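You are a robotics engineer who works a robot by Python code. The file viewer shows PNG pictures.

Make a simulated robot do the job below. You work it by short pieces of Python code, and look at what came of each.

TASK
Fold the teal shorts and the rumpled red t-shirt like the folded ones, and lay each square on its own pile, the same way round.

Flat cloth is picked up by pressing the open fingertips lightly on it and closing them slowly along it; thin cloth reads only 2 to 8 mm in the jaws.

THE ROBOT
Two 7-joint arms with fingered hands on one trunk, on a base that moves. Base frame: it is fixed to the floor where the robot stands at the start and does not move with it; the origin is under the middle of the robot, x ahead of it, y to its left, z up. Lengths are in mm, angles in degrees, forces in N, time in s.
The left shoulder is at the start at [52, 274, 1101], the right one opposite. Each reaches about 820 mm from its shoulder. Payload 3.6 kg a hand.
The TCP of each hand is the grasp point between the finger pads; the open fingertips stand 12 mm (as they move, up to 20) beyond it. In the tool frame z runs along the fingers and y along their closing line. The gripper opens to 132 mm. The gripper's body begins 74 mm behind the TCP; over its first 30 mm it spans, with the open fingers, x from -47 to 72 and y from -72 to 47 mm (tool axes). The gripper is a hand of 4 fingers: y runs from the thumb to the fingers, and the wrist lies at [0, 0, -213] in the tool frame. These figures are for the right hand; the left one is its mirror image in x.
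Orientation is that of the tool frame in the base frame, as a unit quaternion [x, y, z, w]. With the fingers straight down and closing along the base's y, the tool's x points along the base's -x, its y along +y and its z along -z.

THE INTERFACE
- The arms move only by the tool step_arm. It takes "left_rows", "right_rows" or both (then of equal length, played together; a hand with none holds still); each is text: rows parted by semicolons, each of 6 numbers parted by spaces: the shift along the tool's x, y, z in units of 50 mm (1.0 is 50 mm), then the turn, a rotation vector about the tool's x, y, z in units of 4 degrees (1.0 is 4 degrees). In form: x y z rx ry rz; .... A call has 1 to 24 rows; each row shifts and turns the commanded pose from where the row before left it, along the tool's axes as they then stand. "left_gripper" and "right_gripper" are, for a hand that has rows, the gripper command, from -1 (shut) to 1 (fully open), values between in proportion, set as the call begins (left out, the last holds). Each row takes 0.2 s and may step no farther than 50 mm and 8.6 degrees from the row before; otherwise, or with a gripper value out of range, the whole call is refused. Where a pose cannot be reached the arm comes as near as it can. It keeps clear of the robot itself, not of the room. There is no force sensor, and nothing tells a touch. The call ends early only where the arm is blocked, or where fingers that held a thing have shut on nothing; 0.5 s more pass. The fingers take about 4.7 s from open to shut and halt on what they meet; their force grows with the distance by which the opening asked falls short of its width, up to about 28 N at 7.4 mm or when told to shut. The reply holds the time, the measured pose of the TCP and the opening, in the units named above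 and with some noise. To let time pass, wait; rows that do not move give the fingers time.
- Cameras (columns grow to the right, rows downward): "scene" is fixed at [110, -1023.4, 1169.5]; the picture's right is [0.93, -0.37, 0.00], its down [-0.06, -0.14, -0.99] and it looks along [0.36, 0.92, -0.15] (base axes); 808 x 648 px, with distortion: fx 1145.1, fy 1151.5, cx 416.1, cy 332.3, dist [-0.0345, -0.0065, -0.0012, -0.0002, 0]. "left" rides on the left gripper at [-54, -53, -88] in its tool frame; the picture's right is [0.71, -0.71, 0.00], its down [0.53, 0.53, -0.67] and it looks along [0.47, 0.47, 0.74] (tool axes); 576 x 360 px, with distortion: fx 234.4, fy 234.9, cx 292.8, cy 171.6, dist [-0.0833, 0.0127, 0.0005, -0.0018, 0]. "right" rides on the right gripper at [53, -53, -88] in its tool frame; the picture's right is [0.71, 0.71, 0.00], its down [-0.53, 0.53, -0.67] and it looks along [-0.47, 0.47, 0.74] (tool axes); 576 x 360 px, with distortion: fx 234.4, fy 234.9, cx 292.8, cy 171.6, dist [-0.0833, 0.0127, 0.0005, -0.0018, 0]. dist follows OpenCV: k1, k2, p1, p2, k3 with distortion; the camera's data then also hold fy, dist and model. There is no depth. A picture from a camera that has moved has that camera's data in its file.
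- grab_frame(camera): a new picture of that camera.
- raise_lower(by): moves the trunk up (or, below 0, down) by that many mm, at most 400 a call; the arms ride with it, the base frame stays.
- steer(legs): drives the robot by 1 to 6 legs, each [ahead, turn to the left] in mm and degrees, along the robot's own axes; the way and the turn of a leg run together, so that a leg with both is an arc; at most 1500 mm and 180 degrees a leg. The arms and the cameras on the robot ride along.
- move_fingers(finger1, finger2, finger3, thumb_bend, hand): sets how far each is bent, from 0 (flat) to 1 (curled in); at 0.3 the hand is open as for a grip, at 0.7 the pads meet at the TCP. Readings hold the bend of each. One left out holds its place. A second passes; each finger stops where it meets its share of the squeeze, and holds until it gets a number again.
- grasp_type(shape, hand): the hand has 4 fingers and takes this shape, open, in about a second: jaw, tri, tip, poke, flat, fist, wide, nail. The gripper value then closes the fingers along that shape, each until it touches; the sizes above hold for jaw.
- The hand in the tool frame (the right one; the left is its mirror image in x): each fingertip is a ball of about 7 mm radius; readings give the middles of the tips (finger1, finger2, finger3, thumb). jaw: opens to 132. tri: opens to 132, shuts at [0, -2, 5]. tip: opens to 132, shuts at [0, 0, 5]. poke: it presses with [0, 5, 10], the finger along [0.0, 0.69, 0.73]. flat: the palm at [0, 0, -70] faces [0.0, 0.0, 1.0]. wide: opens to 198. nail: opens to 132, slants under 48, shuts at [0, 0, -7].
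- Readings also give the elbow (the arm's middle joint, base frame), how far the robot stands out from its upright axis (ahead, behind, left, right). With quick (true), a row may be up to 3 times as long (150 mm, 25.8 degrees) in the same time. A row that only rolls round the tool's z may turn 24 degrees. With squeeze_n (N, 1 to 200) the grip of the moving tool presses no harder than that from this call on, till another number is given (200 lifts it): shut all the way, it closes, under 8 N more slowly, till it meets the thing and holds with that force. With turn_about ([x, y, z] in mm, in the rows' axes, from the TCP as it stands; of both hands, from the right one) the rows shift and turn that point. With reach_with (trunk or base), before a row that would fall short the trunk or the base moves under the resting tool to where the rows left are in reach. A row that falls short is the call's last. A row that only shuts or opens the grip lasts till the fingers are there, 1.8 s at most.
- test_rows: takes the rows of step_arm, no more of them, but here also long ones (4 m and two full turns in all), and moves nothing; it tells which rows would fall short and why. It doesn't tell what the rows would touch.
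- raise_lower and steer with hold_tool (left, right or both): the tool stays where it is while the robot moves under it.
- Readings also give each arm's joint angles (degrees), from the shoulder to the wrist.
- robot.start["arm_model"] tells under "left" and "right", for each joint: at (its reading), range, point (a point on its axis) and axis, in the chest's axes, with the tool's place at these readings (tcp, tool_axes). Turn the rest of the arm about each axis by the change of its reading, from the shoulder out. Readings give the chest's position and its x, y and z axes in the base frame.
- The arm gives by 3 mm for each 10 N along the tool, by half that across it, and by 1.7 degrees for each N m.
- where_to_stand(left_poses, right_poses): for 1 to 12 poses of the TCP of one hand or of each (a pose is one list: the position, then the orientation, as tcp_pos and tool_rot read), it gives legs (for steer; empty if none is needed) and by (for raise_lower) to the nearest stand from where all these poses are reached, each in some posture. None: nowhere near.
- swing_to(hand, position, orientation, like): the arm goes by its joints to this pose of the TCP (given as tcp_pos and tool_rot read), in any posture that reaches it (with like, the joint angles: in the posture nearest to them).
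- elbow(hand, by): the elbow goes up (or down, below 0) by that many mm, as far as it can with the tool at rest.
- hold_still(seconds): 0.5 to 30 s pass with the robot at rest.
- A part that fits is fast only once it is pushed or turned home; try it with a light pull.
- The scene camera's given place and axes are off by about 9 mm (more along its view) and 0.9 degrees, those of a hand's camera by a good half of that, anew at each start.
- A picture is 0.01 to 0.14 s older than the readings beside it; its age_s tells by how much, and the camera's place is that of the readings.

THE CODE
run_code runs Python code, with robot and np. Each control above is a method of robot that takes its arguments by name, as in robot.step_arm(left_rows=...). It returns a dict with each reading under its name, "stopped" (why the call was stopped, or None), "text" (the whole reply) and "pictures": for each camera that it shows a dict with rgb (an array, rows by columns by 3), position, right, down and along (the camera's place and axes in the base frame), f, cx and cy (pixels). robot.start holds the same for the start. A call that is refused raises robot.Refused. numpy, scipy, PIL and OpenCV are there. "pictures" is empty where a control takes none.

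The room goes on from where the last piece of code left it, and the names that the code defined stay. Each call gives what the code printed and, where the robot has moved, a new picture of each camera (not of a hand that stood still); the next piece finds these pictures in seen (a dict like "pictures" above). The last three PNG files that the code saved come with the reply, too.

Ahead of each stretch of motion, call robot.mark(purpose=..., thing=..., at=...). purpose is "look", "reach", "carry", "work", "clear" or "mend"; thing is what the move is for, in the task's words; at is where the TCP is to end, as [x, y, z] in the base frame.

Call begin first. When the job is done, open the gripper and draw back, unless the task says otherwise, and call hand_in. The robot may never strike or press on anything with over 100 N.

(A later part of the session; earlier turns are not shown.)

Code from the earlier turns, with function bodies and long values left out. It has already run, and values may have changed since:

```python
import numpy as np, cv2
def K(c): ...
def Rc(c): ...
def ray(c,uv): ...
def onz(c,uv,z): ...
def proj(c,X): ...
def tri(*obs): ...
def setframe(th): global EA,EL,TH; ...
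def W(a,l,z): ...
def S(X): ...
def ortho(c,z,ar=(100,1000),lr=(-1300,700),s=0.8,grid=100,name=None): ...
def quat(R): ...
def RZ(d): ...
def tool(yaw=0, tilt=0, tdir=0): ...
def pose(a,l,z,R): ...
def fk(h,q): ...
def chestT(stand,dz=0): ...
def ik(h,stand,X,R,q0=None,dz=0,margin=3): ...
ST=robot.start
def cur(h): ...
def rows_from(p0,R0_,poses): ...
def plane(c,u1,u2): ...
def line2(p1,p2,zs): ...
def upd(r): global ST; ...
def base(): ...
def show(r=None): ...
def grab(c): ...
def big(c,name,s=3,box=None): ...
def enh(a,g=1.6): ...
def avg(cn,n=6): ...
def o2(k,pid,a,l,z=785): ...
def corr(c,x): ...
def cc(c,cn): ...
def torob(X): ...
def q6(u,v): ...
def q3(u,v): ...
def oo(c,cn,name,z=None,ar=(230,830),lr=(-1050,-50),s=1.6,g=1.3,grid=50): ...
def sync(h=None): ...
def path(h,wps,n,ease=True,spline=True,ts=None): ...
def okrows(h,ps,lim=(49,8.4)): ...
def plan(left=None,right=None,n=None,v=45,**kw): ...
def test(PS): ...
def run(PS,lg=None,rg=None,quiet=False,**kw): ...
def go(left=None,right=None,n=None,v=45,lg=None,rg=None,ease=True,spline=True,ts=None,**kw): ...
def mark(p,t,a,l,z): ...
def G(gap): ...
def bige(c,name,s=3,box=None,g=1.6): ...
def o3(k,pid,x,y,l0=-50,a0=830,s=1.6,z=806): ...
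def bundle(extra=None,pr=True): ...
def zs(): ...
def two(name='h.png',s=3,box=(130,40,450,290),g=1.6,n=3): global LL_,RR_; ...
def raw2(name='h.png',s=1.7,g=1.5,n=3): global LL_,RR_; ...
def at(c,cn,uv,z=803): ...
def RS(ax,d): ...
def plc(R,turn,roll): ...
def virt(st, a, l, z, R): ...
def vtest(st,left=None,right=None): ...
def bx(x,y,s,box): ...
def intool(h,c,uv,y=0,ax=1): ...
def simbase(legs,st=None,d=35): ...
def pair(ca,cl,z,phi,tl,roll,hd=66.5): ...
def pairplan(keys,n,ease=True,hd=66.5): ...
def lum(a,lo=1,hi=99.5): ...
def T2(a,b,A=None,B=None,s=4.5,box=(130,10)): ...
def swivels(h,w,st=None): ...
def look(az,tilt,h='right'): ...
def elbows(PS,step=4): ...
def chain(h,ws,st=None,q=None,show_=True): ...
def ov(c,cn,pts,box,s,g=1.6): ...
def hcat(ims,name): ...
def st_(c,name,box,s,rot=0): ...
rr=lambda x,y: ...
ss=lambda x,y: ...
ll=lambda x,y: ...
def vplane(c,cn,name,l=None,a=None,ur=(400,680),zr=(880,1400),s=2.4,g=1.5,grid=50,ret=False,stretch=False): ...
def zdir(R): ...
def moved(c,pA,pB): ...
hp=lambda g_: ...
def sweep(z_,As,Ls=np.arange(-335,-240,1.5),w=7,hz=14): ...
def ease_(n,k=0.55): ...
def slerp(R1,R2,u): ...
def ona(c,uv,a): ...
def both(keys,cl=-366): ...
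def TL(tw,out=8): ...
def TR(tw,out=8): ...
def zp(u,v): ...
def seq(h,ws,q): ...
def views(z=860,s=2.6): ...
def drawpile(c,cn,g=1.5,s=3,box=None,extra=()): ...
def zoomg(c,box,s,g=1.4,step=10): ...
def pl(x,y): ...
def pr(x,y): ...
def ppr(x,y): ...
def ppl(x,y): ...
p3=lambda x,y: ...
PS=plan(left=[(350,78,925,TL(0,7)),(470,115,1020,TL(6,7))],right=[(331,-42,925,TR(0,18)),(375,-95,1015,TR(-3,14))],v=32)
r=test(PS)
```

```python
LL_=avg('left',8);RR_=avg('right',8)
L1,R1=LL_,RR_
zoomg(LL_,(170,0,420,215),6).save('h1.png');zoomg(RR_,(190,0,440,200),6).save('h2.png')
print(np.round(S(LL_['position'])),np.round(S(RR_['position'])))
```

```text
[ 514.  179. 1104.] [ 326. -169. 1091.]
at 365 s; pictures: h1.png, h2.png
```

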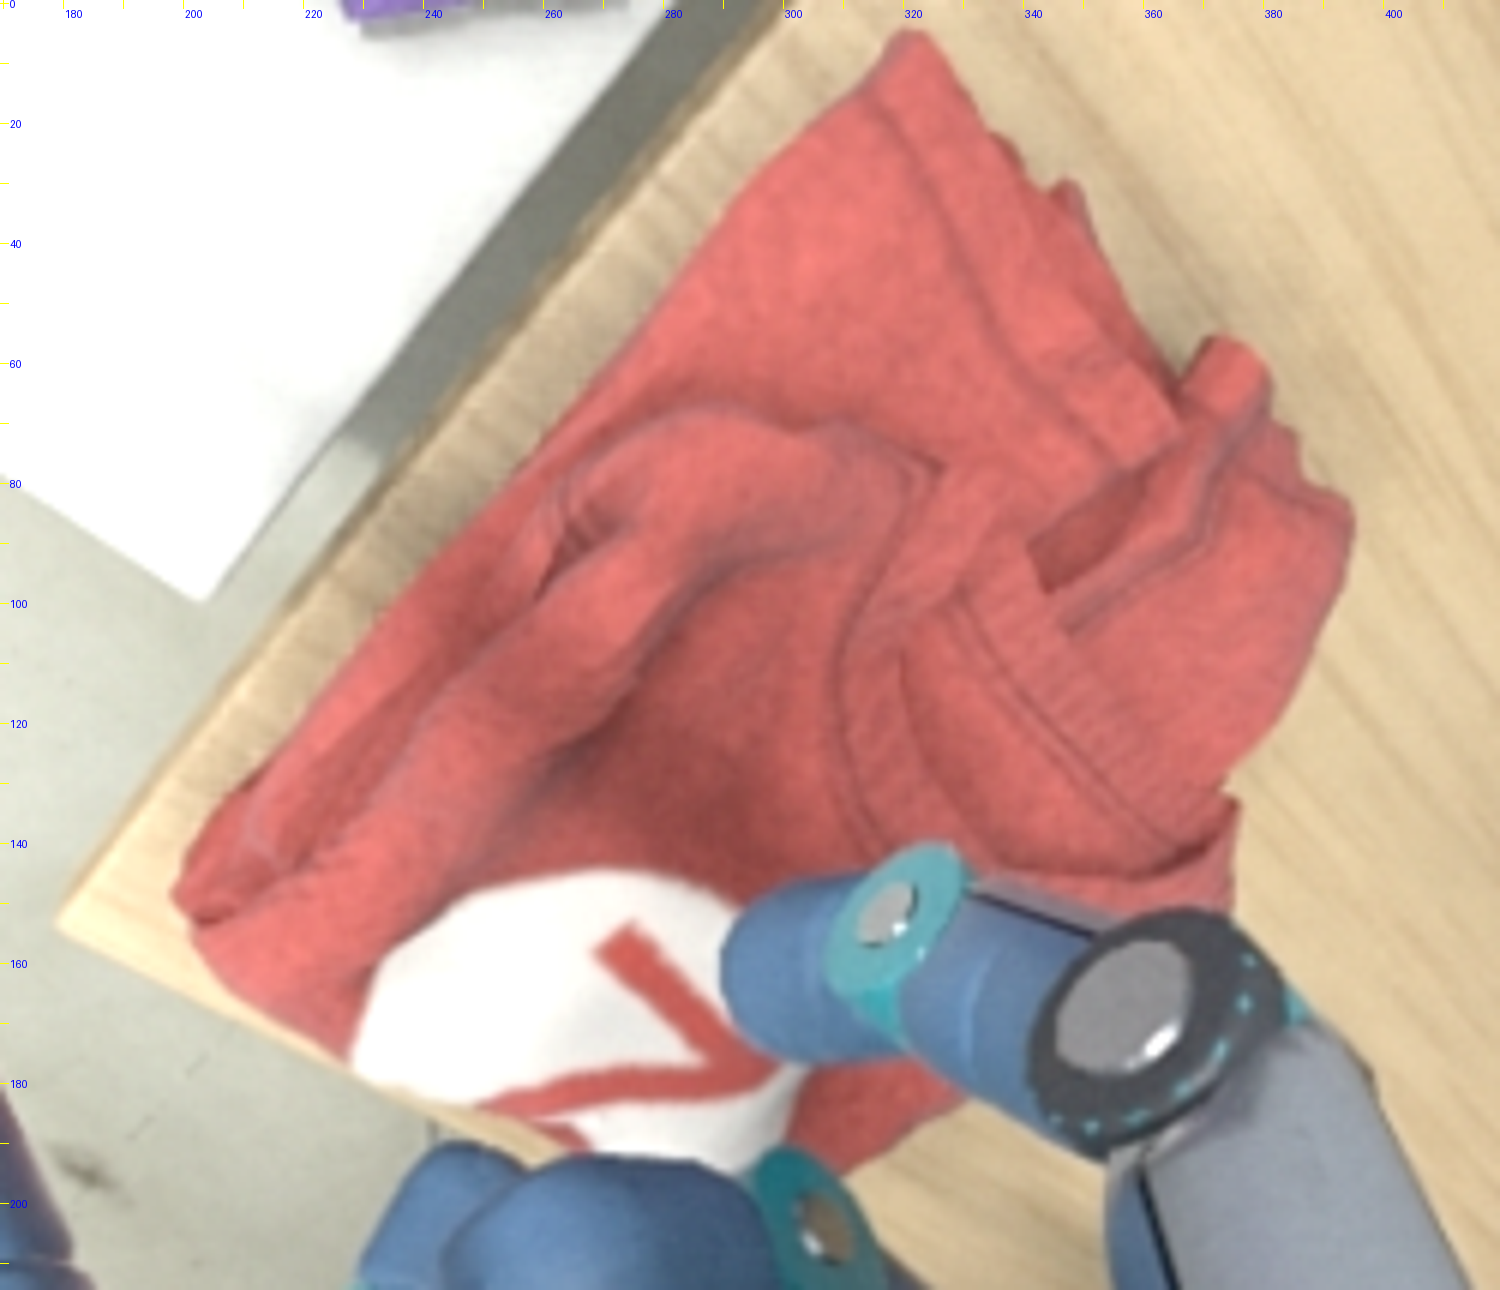

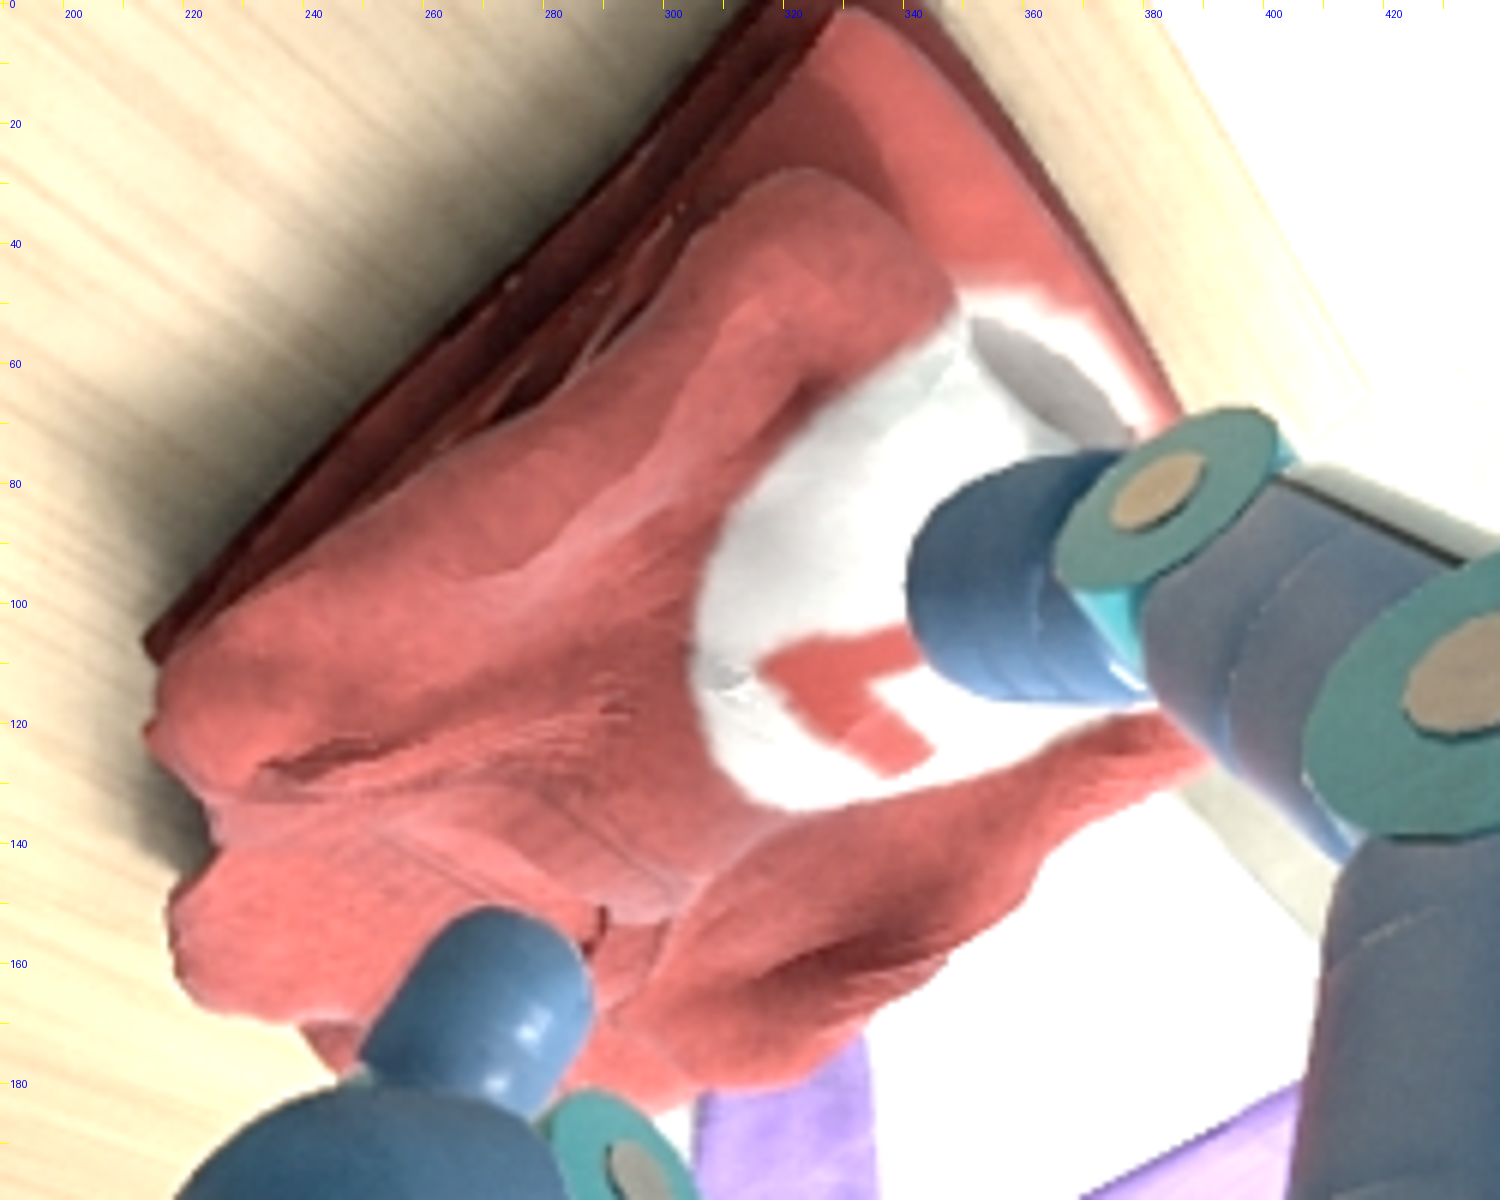

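```python
pairs=dict(bar_low_left=((594,948),(935,750)),bar_up_left=((632,920),(890,778)),bar_inner=((706,1060),(868,688)),collarR=((1238,800),(212,815)),hemR=((1352,520),(180,975)),hemmid=((1265,365),(300,1025)),disc_fold_R=((740,1172),(962,305)))
for k,(a,b) in pairs.items():
    X,e=tri((cc(LL_,'left'),pl(*a)),(cc(RR_,'right'),pr(*b)));print(k,S(X),e)
for k,p in dict(hemL=(912,32),hemL2=(1178,430),collarL=(990,462),seamL=(840,420),shL=(620,440),foldL=(200,935),foldL2=(355,1070),foldmid=(480,1105)).items():
    print(k,[at(LL_,'left',pl(*p),z).round().tolist() for z in (835,850,865,880)])
for k,p in dict(foldRc=(810,168),foldR2=(955,295),shR=(145,738),pileNR=(845,5)).items():
    print(k,[at(RR_,'right',pr(*p),z).round().tolist() for z in (845,855,865,880)])
```

```text
bar_low_left [380.1  44.4 873.9] [1.0, 1.0]
bar_up_left [390.6  42.8 873.6] [0.8, 0.8]
bar_inner [377.4  10.7 884.7] [0.9, 0.9]
collarR [492.2 -54.  855.1] [2.7, 2.7]
hemR [548.2 -25.5 839.9] [2.4, 2.4]
hemmid [552.6  13.7 833.7] [2.1, 2.1]
disc_fold_R [334.2 -32.4 871.6] [12.1, 12.1]
hemL [[540.0, 108.0, 835.0], [539.0, 112.0, 850.0], [537.0, 116.0, 865.0], [535.0, 120.0, 880.0]]
hemL2 [[534.0, 16.0, 835.0], [533.0, 25.0, 850.0], [531.0, 34.0, 865.0], [530.0, 43.0, 880.0]]
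collarL [[503.0, 40.0, 835.0], [503.0, 48.0, 850.0], [504.0, 56.0, 865.0], [504.0, 64.0, 880.0]]
seamL [[487.0, 69.0, 835.0], [489.0, 75.0, 850.0], [490.0, 82.0, 865.0], [491.0, 88.0, 880.0]]
shL [[456.0, 99.0, 835.0], [459.0, 103.0, 850.0], [462.0, 108.0, 865.0], [465.0, 112.0, 880.0]]
foldL [[306.0, 97.0, 835.0], [318.0, 102.0, 850.0], [329.0, 106.0, 865.0], [340.0, 111.0, 880.0]]
foldL2 [[291.0, 44.0, 835.0], [304.0, 52.0, 850.0], [316.0, 59.0, 865.0], [328.0, 67.0, 880.0]]
foldmid [[300.0, 10.0, 835.0], [312.0, 20.0, 850.0], [323.0, 29.0, 865.0], [335.0, 39.0, 880.0]]
foldRc [[327.0, -48.0, 845.0], [327.0, -53.0, 855.0], [328.0, -58.0, 865.0], [328.0, -65.0, 880.0]]
foldR2 [[322.0, -11.0, 845.0], [323.0, -18.0, 855.0], [323.0, -24.0, 865.0], [324.0, -33.0, 880.0]]
shR [[487.0, -70.0, 845.0], [481.0, -74.0, 855.0], [474.0, -78.0, 865.0], [465.0, -84.0, 880.0]]
pileNR [[308.0, -62.0, 845.0], [309.0, -67.0, 855.0], [310.0, -71.0, 865.0], [312.0, -77.0, 880.0]]
at 365 s; pictures: none, as the robot has not moved
```

```python
mark('mend','red t-shirt',357,18,859)
r=upd(robot.move_fingers(thumb_bend=0.585,finger2=0.585,hand='left'))
r=upd(robot.move_fingers(finger3=0.585,finger1=0.585,hand='right'))
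PS=plan(left=[(357,75,912,TL(0,7)),(353,74,859,TL(0,7))],right=[(360,-38,912,TR(0,16)),(360,-35,859,TR(0,16))],v=32)
r=test(PS)
if 'every row' in r['text']:
    run(PS)
    raw2('h.png',s=1.7,g=1.4,n=2)
```

```text
9 every row is in reach
left fingertips at the last pose, as now bent (base frame): [[112.0, 377.0, 859.0], [168.0, 288.0, 852.0], [170.0, 323.0, 895.0], [204.0, 327.0, 853.0]]
right fingertips at the last pose, as now bent (base frame): [[251.0, 221.0, 855.0], [291.0, 221.0, 892.0], [287.0, 260.0, 855.0], [345.0, 171.0, 846.0]]
t 369.1 stopped None base [  69.5 -349.3   29.9] chest [303.9, -175.5, 1078.1]
left [353.7  73.2 862.9] z [0.01, -0.12, -0.99] y [-1.0, 0.0, -0.01] gap 89.3 bend [0.0, 0.58, 1.0, 0.58] q [96.8, 62.5, -97.2, 103.8, -73.2, 66.5, 25.1] elb [  95.4  199.9 1168.1]
right [359.5 -35.  862. ] z [-0.0, 0.28, -0.96] y [0.0, 0.96, 0.28] gap 92.0 bend [0.58, 1.0, 0.58, 0.17] q [91.3, 11.2, -73.9, 85.6, 77.5, -75.1, 32.8] elb [ 485.8 -355.5 1075.1]
left cmd [353.  74. 859.] tips [[-100.2, -0.7, -13.3], [0.3, 27.1, 5.7], [-17.2, 0.6, -39.3], [0.1, -26.6, 3.7]]
right cmd [360. -35. 859.] tips [[26.2, 0.1, 4.4], [-0.2, -18.4, -39.2], [-25.8, -0.1, 3.8], [0.2, -102.2, -14.7]]
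at 369 s; pictures: scene, right, left, h.png
```

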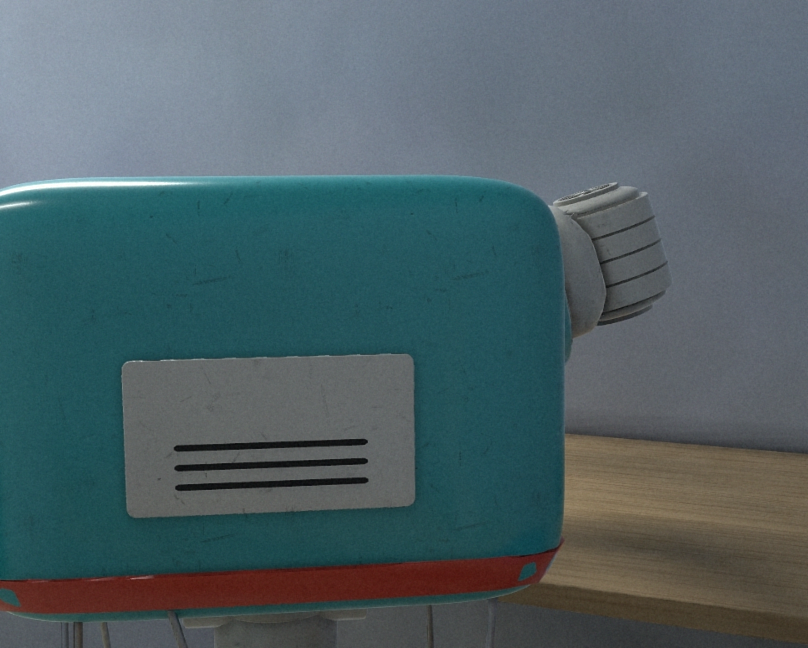

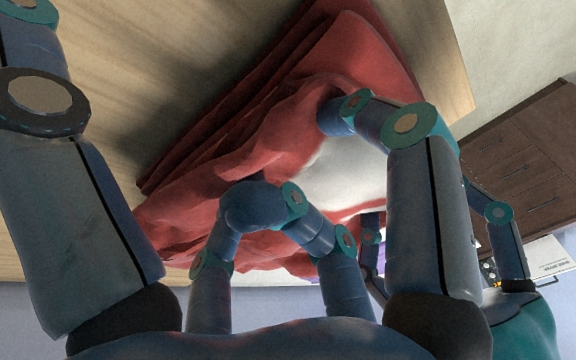

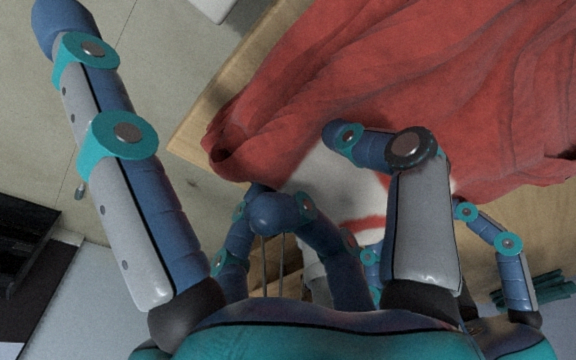

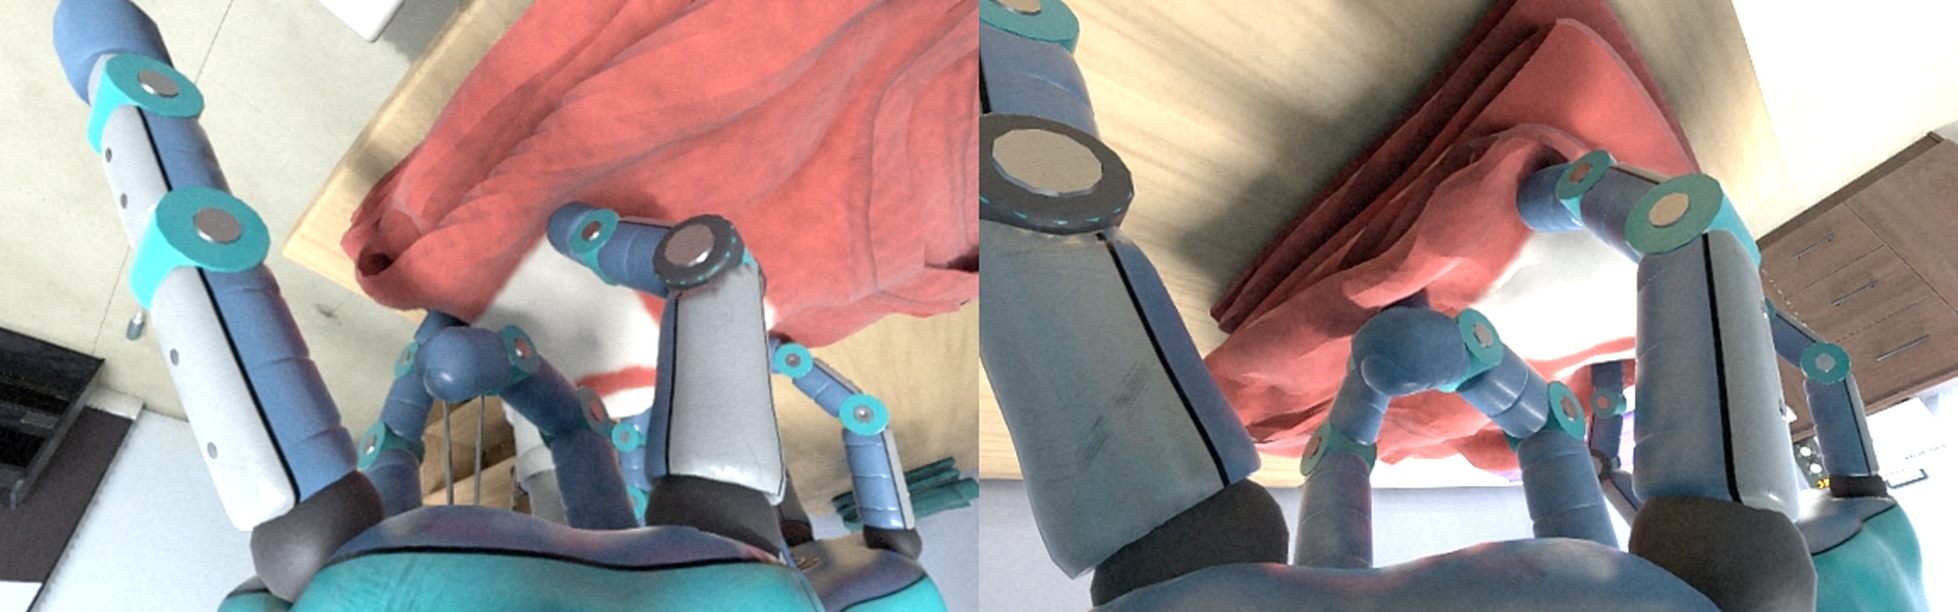

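```python
r=upd(robot.move_fingers(thumb_bend=0.66,finger2=0.66,hand='left'))
r=upd(robot.move_fingers(finger3=0.66,finger1=0.66,hand='right'))
print(S(ST['left_tcp_pos']),S(ST['right_tcp_pos']),r['left_fingertips'],r['right_fingertips'])
raw2('h1.png',s=1.7,g=1.4,n=2)
ok=all(abs(v)<21 for v in (r['left_fingertips'][1][1],r['left_fingertips'][3][1],r['right_fingertips'][0][0],r['right_fingertips'][2][0]))
if ok:
    r=upd(robot.move_fingers(thumb_bend=0.8,finger2=0.8,hand='left'))
    r=upd(robot.move_fingers(finger3=0.8,finger1=0.8,hand='right'))
    print(S(ST['left_tcp_pos']),S(ST['right_tcp_pos']),r['left_fingertips'],r['right_fingertips'])
    raw2('h.png',s=1.7,g=1.4,n=2)
```

```text
[355.3  72.4 862.5] [359.7 -34.6 862.8] [[-100.2, -0.7, -13.3], [-0.6, 16.3, 6.2], [-17.2, 0.6, -39.3], [-0.3, -13.8, 4.7]] [[18.9, -0.4, 6.9], [-0.2, -18.4, -39.2], [-17.0, 0.6, 6.2], [0.2, -102.2, -14.7]]
[354.8  72.3 862.2] [358.9 -34.4 861.2] [[-100.2, -0.7, -13.3], [-0.4, 15.4, 7.0], [-17.2, 0.6, -39.3], [-0.9, -5.2, 3.3]] [[9.8, 0.1, 3.0], [-0.2, -18.4, -39.2], [-7.7, -0.1, 1.4], [0.2, -102.2, -14.7]]
at 374 s; pictures: scene, right, left, h1.png, h.png
```

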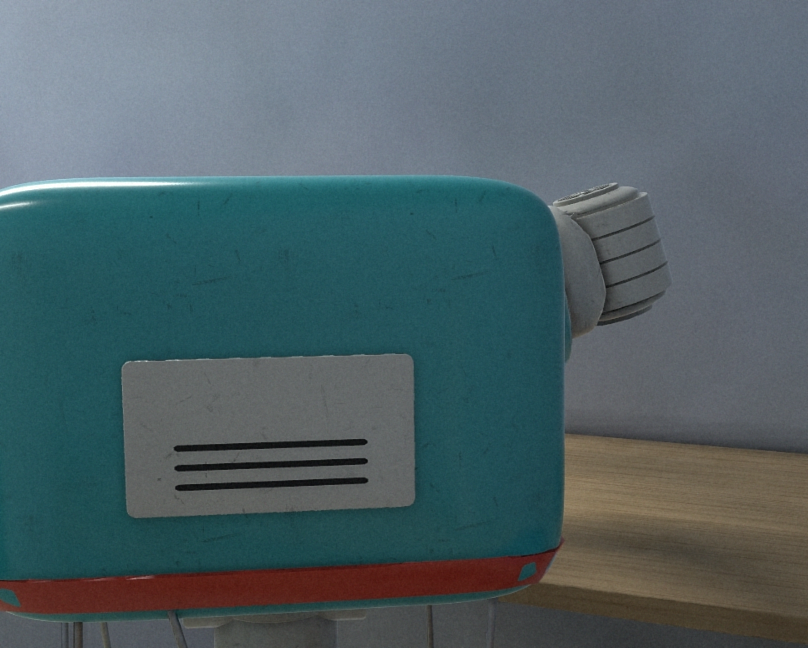

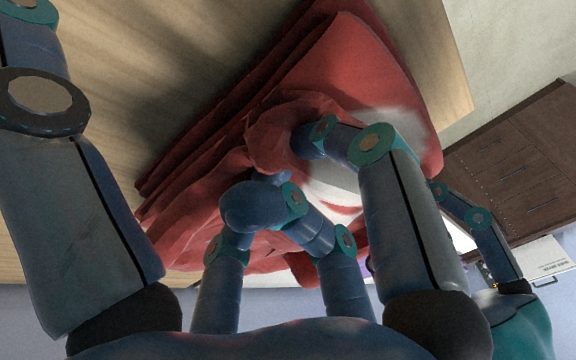

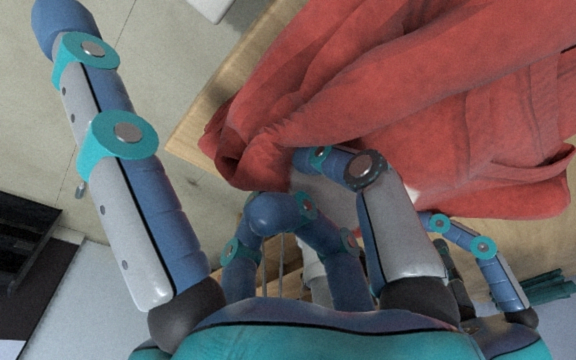

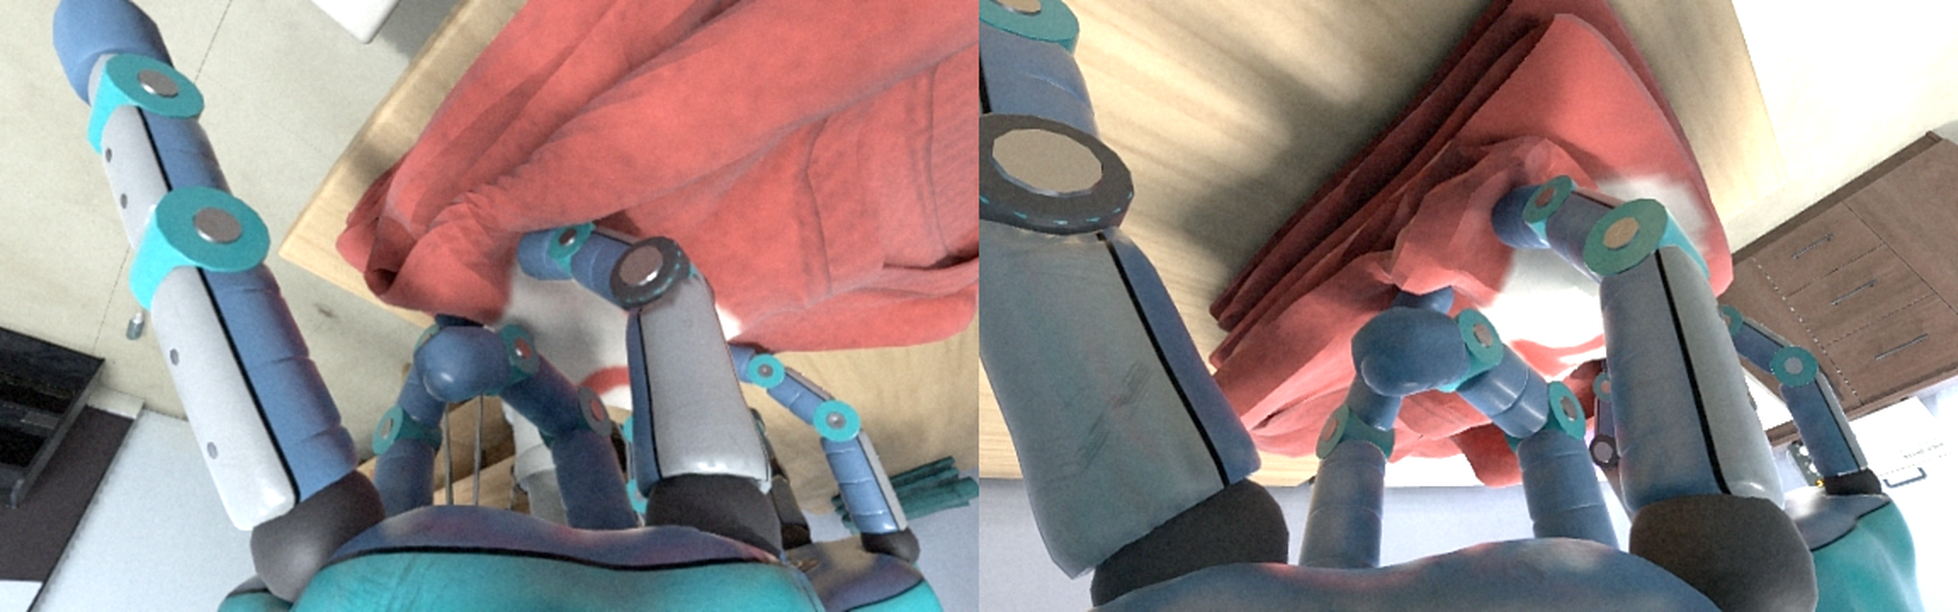

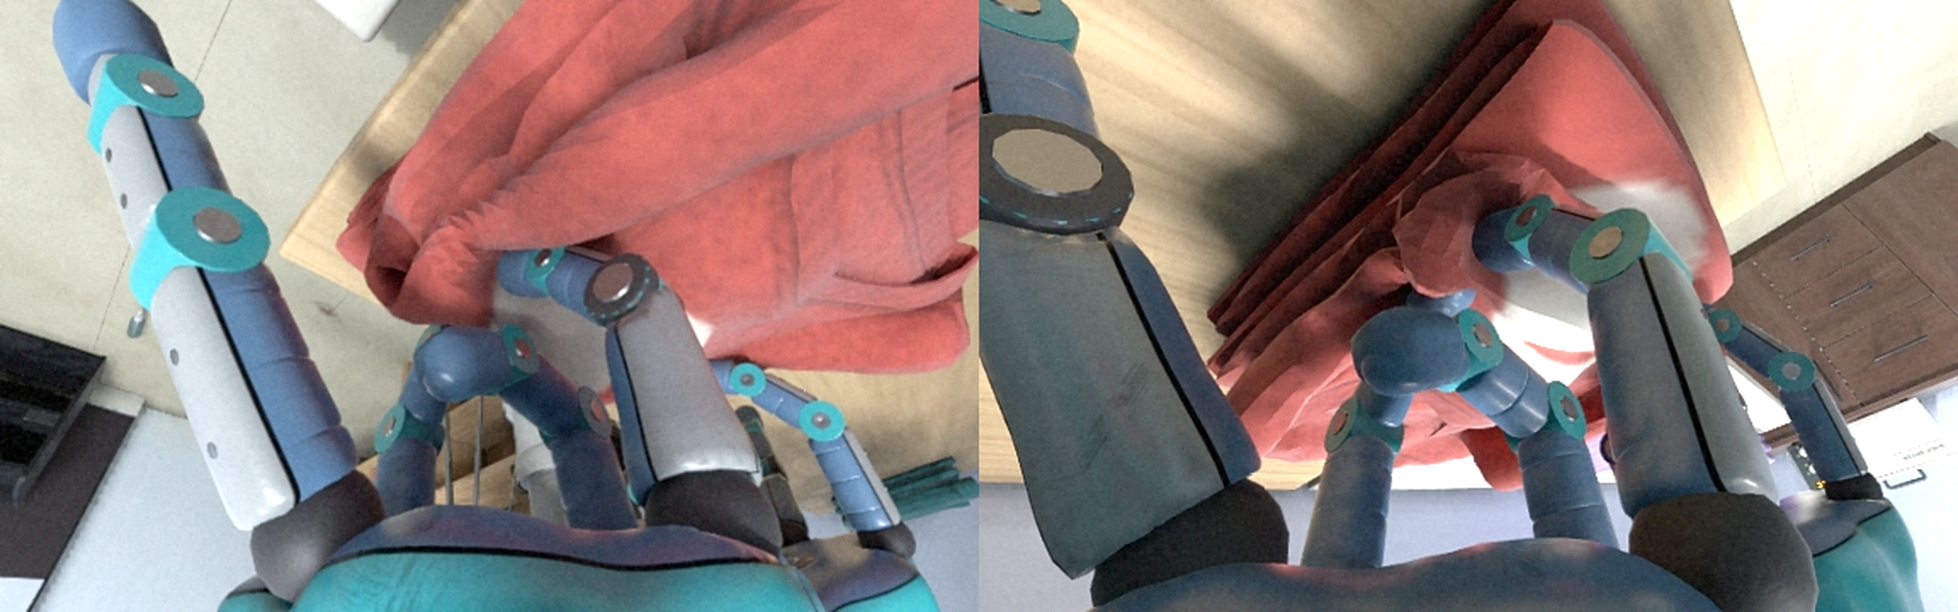

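```python
mark('mend','red t-shirt',304,20,888)
PS=plan(left=[(345,75,885,TL(0,7)),(308,77,890,TL(0,7))],right=[(349,-34,885,TR(0,17)),(301,-32,890,TR(0,20))],n=7)
r=test(PS)
if 'every row' in r['text']:
    run(PS)
    views(850)
    zoomg(RR_,(120,120,420,300),6,g=1.5).save('h1.png')
```

```text
7 every row is in reach
left fingertips at the last pose, as now bent (base frame): [[79.0, 346.0, 890.0], [143.0, 266.0, 882.0], [137.0, 292.0, 926.0], [157.0, 281.0, 886.0]]
right fingertips at the last pose, as now bent (base frame): [[221.0, 192.0, 888.0], [250.0, 178.0, 921.0], [233.0, 204.0, 890.0], [302.0, 130.0, 870.0]]
t 376.1 stopped None base [  69.5 -349.3   29.9] chest [303.6, -174.0, 1075.4]
left [307.8  76.5 889.1] z [0.0, -0.12, -0.99] y [-1.0, -0.0, -0.0] gap 86.0 bend [0.0, 0.64, 1.0, 0.71] q [101.1, 71.4, -98.5, 113.7, -71.4, 68.0, 26.3] elb [  51.2  208.2 1188. ]
right [301.2 -32.2 890.5] z [0.0, 0.34, -0.94] y [-0.0, 0.94, 0.34] gap 88.8 bend [0.69, 1.0, 0.71, 0.17] q [95.5, 8.4, -72.4, 92.3, 75.4, -75.7, 43.8] elb [ 471.6 -338.7 1091. ]
left cmd [308.  77. 890.] tips [[-100.2, -0.7, -13.3], [0.4, 15.8, 6.5], [-17.2, 0.6, -39.3], [-0.5, -3.7, 3.6]]
right cmd [301. -32. 890.] tips [[9.8, 0.1, 3.0], [-0.2, -18.4, -39.2], [-7.3, 0.3, 1.7], [0.2, -102.2, -14.7]]
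at 376 s; pictures: scene, right, left, h.png, h2.png, h1.png
```

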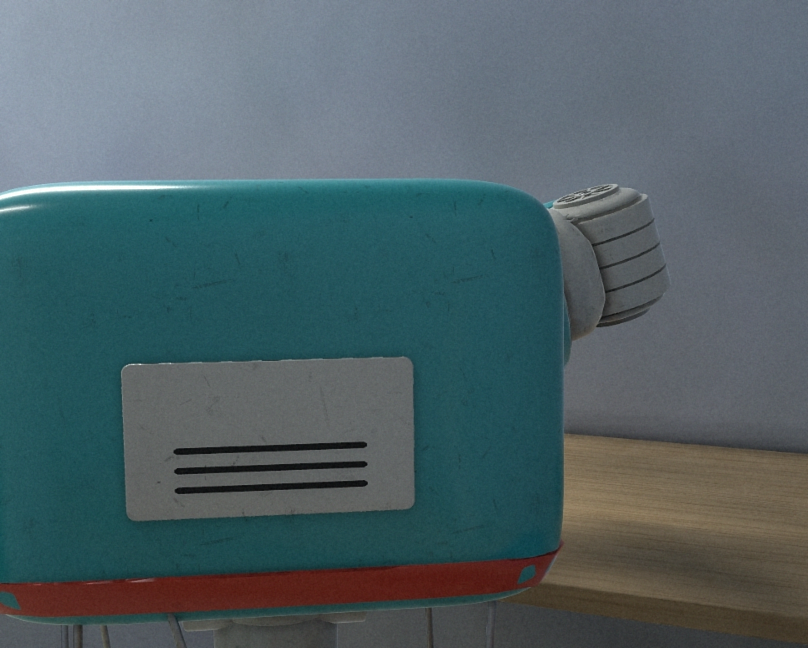

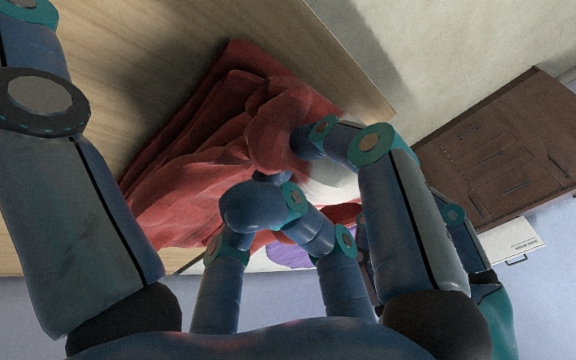

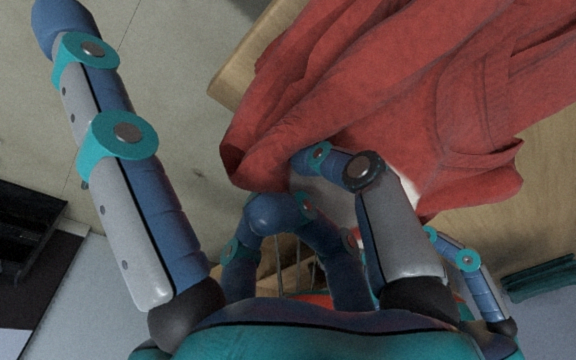

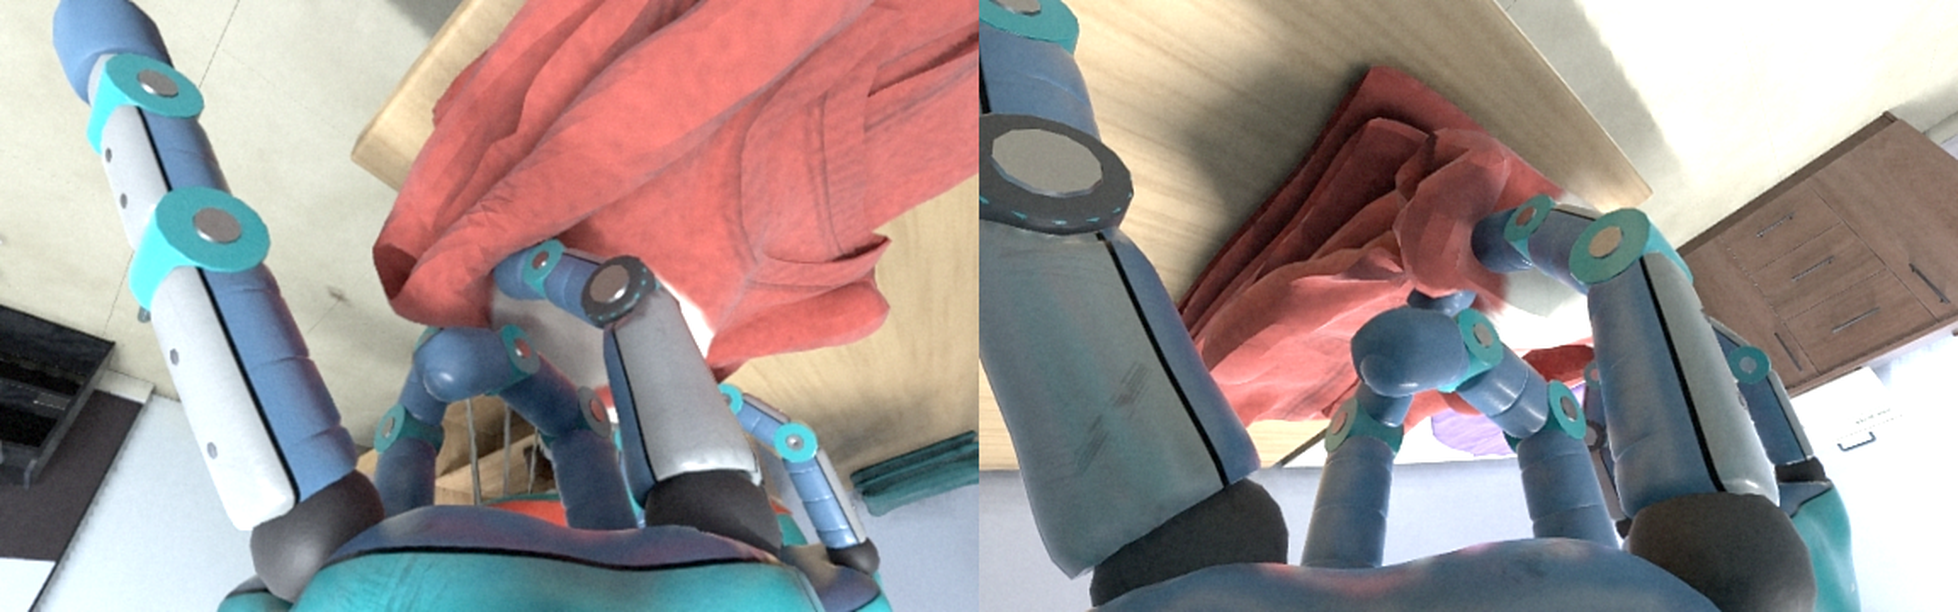

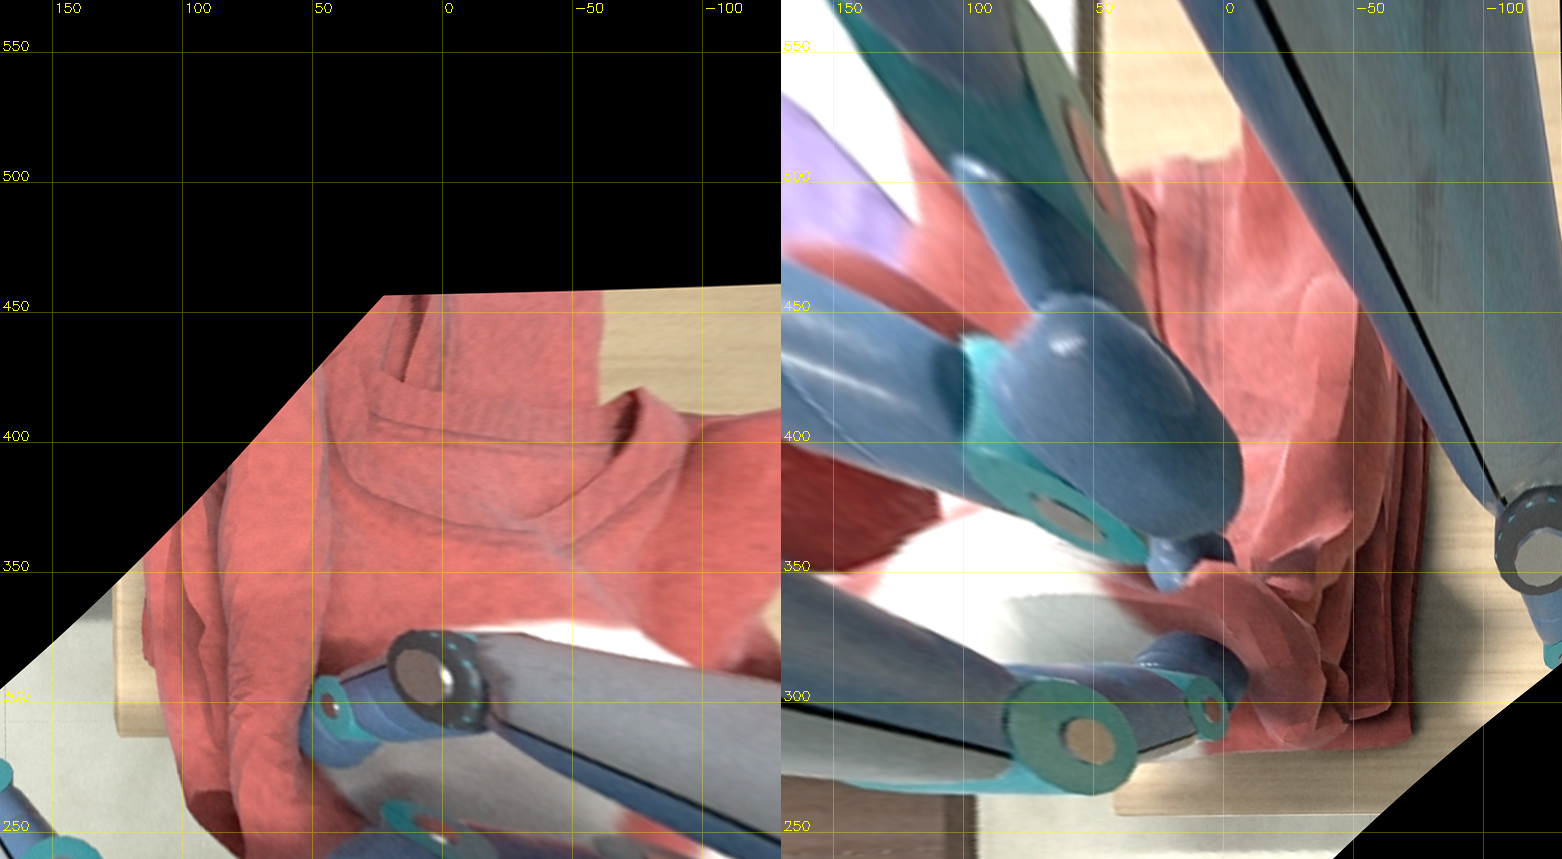

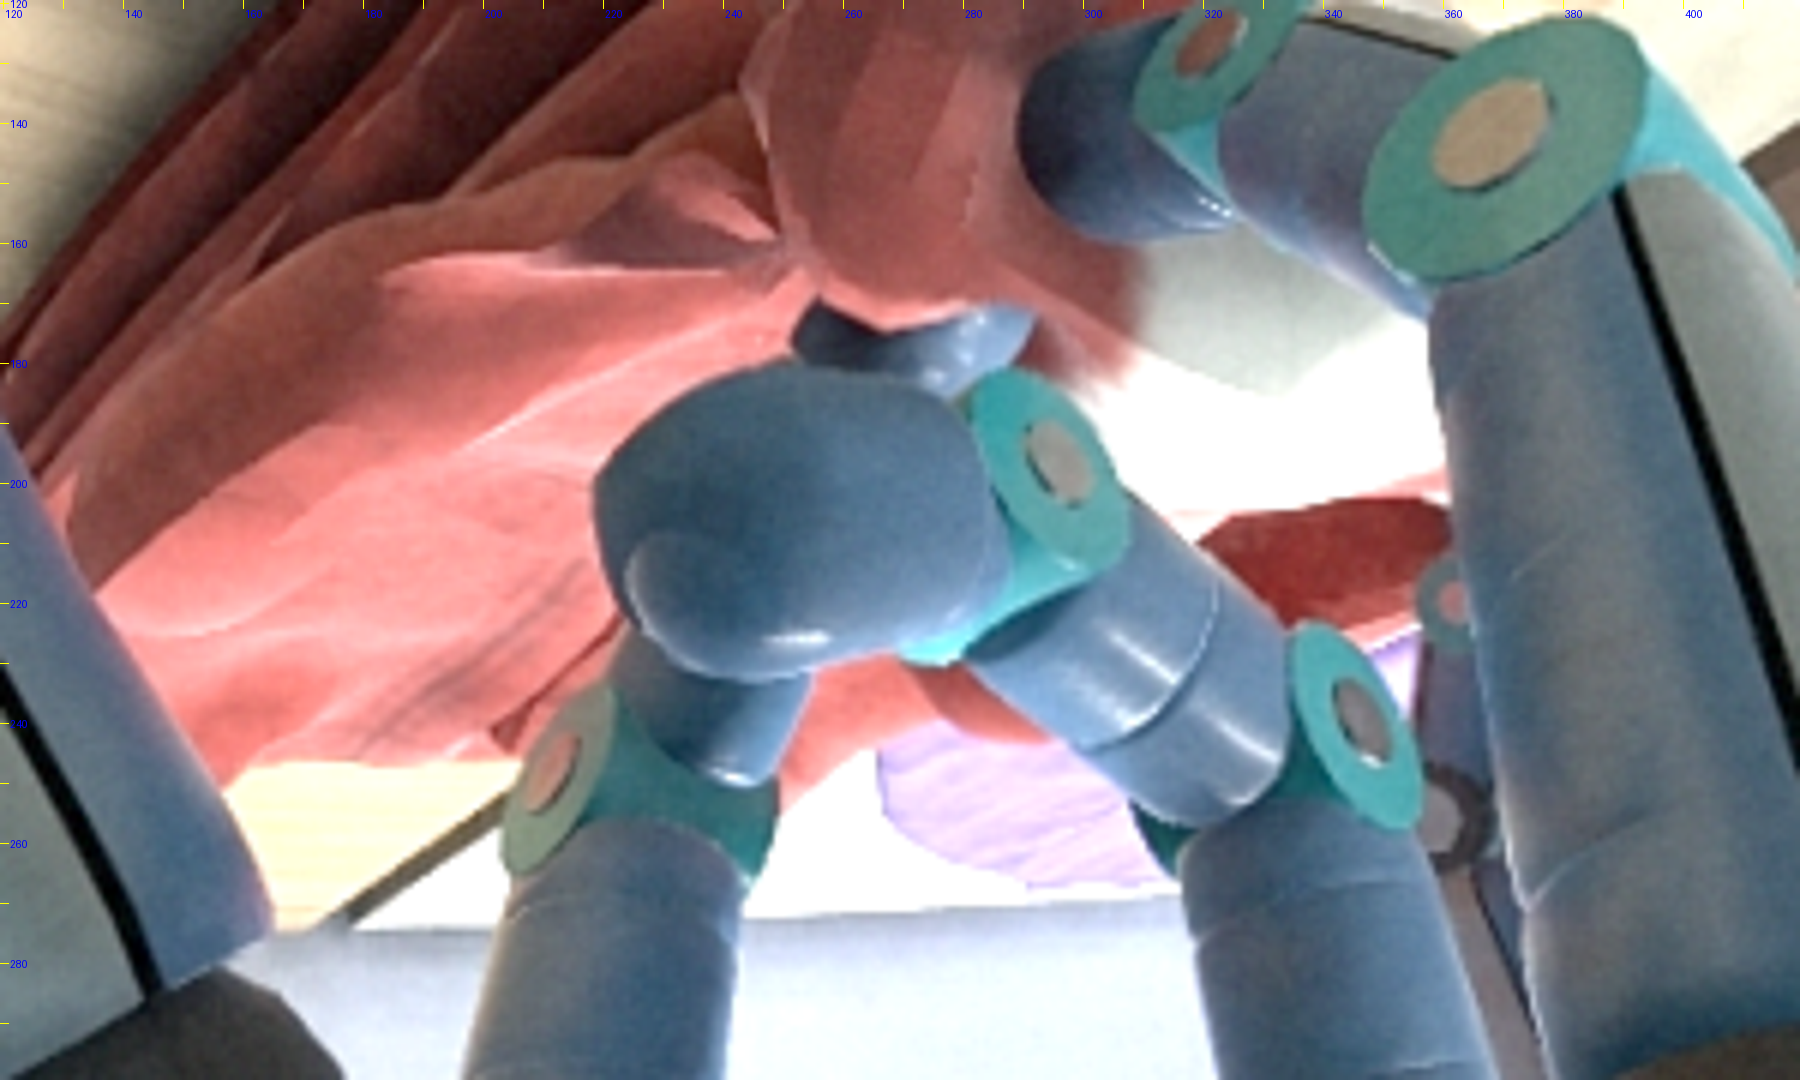

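```python
mark('mend','red t-shirt',294,22,878)
PS=plan(left=[(296,77,878,TL(0,7))],right=[(291,-32,878,TR(0,20))],n=3)
r=test(PS)
if 'every row' in r['text']:
    run(PS,quiet=True)
    mark('clear','red t-shirt',400,15,1000)
    r=upd(robot.move_fingers(thumb_bend=0.66,finger2=0.55,hand='left'))
    r=upd(robot.move_fingers(finger3=0.66,finger1=0.55,hand='right'))
    raw2('h1.png',s=1.7,g=1.4,n=2)
    PS=plan(left=[(298,78,935,TL(0,7)),(445,100,1000,TL(5,7))],right=[(294,-34,935,TR(0,20)),(370,-80,1000,TR(-3,15))],v=32)
    r=test(PS)
    if 'every row' in r['text']:
        run(PS)
        views(865)
```

```text
3 every row is in reach
left fingertips at the last pose, as now bent (base frame): [[71.0, 337.0, 878.0], [135.0, 256.0, 870.0], [129.0, 283.0, 914.0], [148.0, 271.0, 874.0]]
right fingertips at the last pose, as now bent (base frame): [[214.0, 185.0, 876.0], [243.0, 171.0, 909.0], [226.0, 197.0, 878.0], [295.0, 123.0, 858.0]]
10 every row is in reach
left fingertips at the last pose, as now bent (base frame): [[155.0, 462.0, 1000.0], [209.0, 371.0, 991.0], [211.0, 406.0, 1036.0], [236.0, 401.0, 997.0]]
right fingertips at the last pose, as now bent (base frame): [[288.0, 195.0, 997.0], [332.0, 199.0, 1033.0], [318.0, 227.0, 995.0], [385.0, 147.0, 988.0]]
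t 383.5 stopped None base [  69.4 -349.3   29.9] chest [303.7, -174.0, 1076.2]
left [445.4  99.6 999.3] z [0.09, -0.12, -0.99] y [-1.0, -0.0, -0.09] gap 86.4 bend [0.0, 0.55, 1.0, 0.69] q [107.7, 53.8, -91.4, 76.5, -61.9, 81.8, 11.8] elb [ 139.2  161.7 1210. ]
right [ 370.5  -80.2 1000.6] z [-0.05, 0.26, -0.96] y [0.02, 0.97, 0.26] gap 93.2 bend [0.55, 1.0, 0.66, 0.17] q [99.8, 21.5, -60.6, 92.4, 92.4, -87.8, 32.5] elb [ 508.1 -388.4 1143. ]
left cmd [ 445.  100. 1000.] tips [[-100.2, -0.7, -13.3], [0.7, 31.9, 5.6], [-17.2, 0.6, -39.3], [-0.1, -9.4, 2.9]]
right cmd [ 370.  -80. 1000.] tips [[31.1, 0.2, 5.3], [-0.2, -18.4, -39.2], [-12.5, -1.1, 5.3], [0.2, -102.2, -14.7]]
at 383 s; pictures: scene, right, left, h1.png, h.png, h2.png
```

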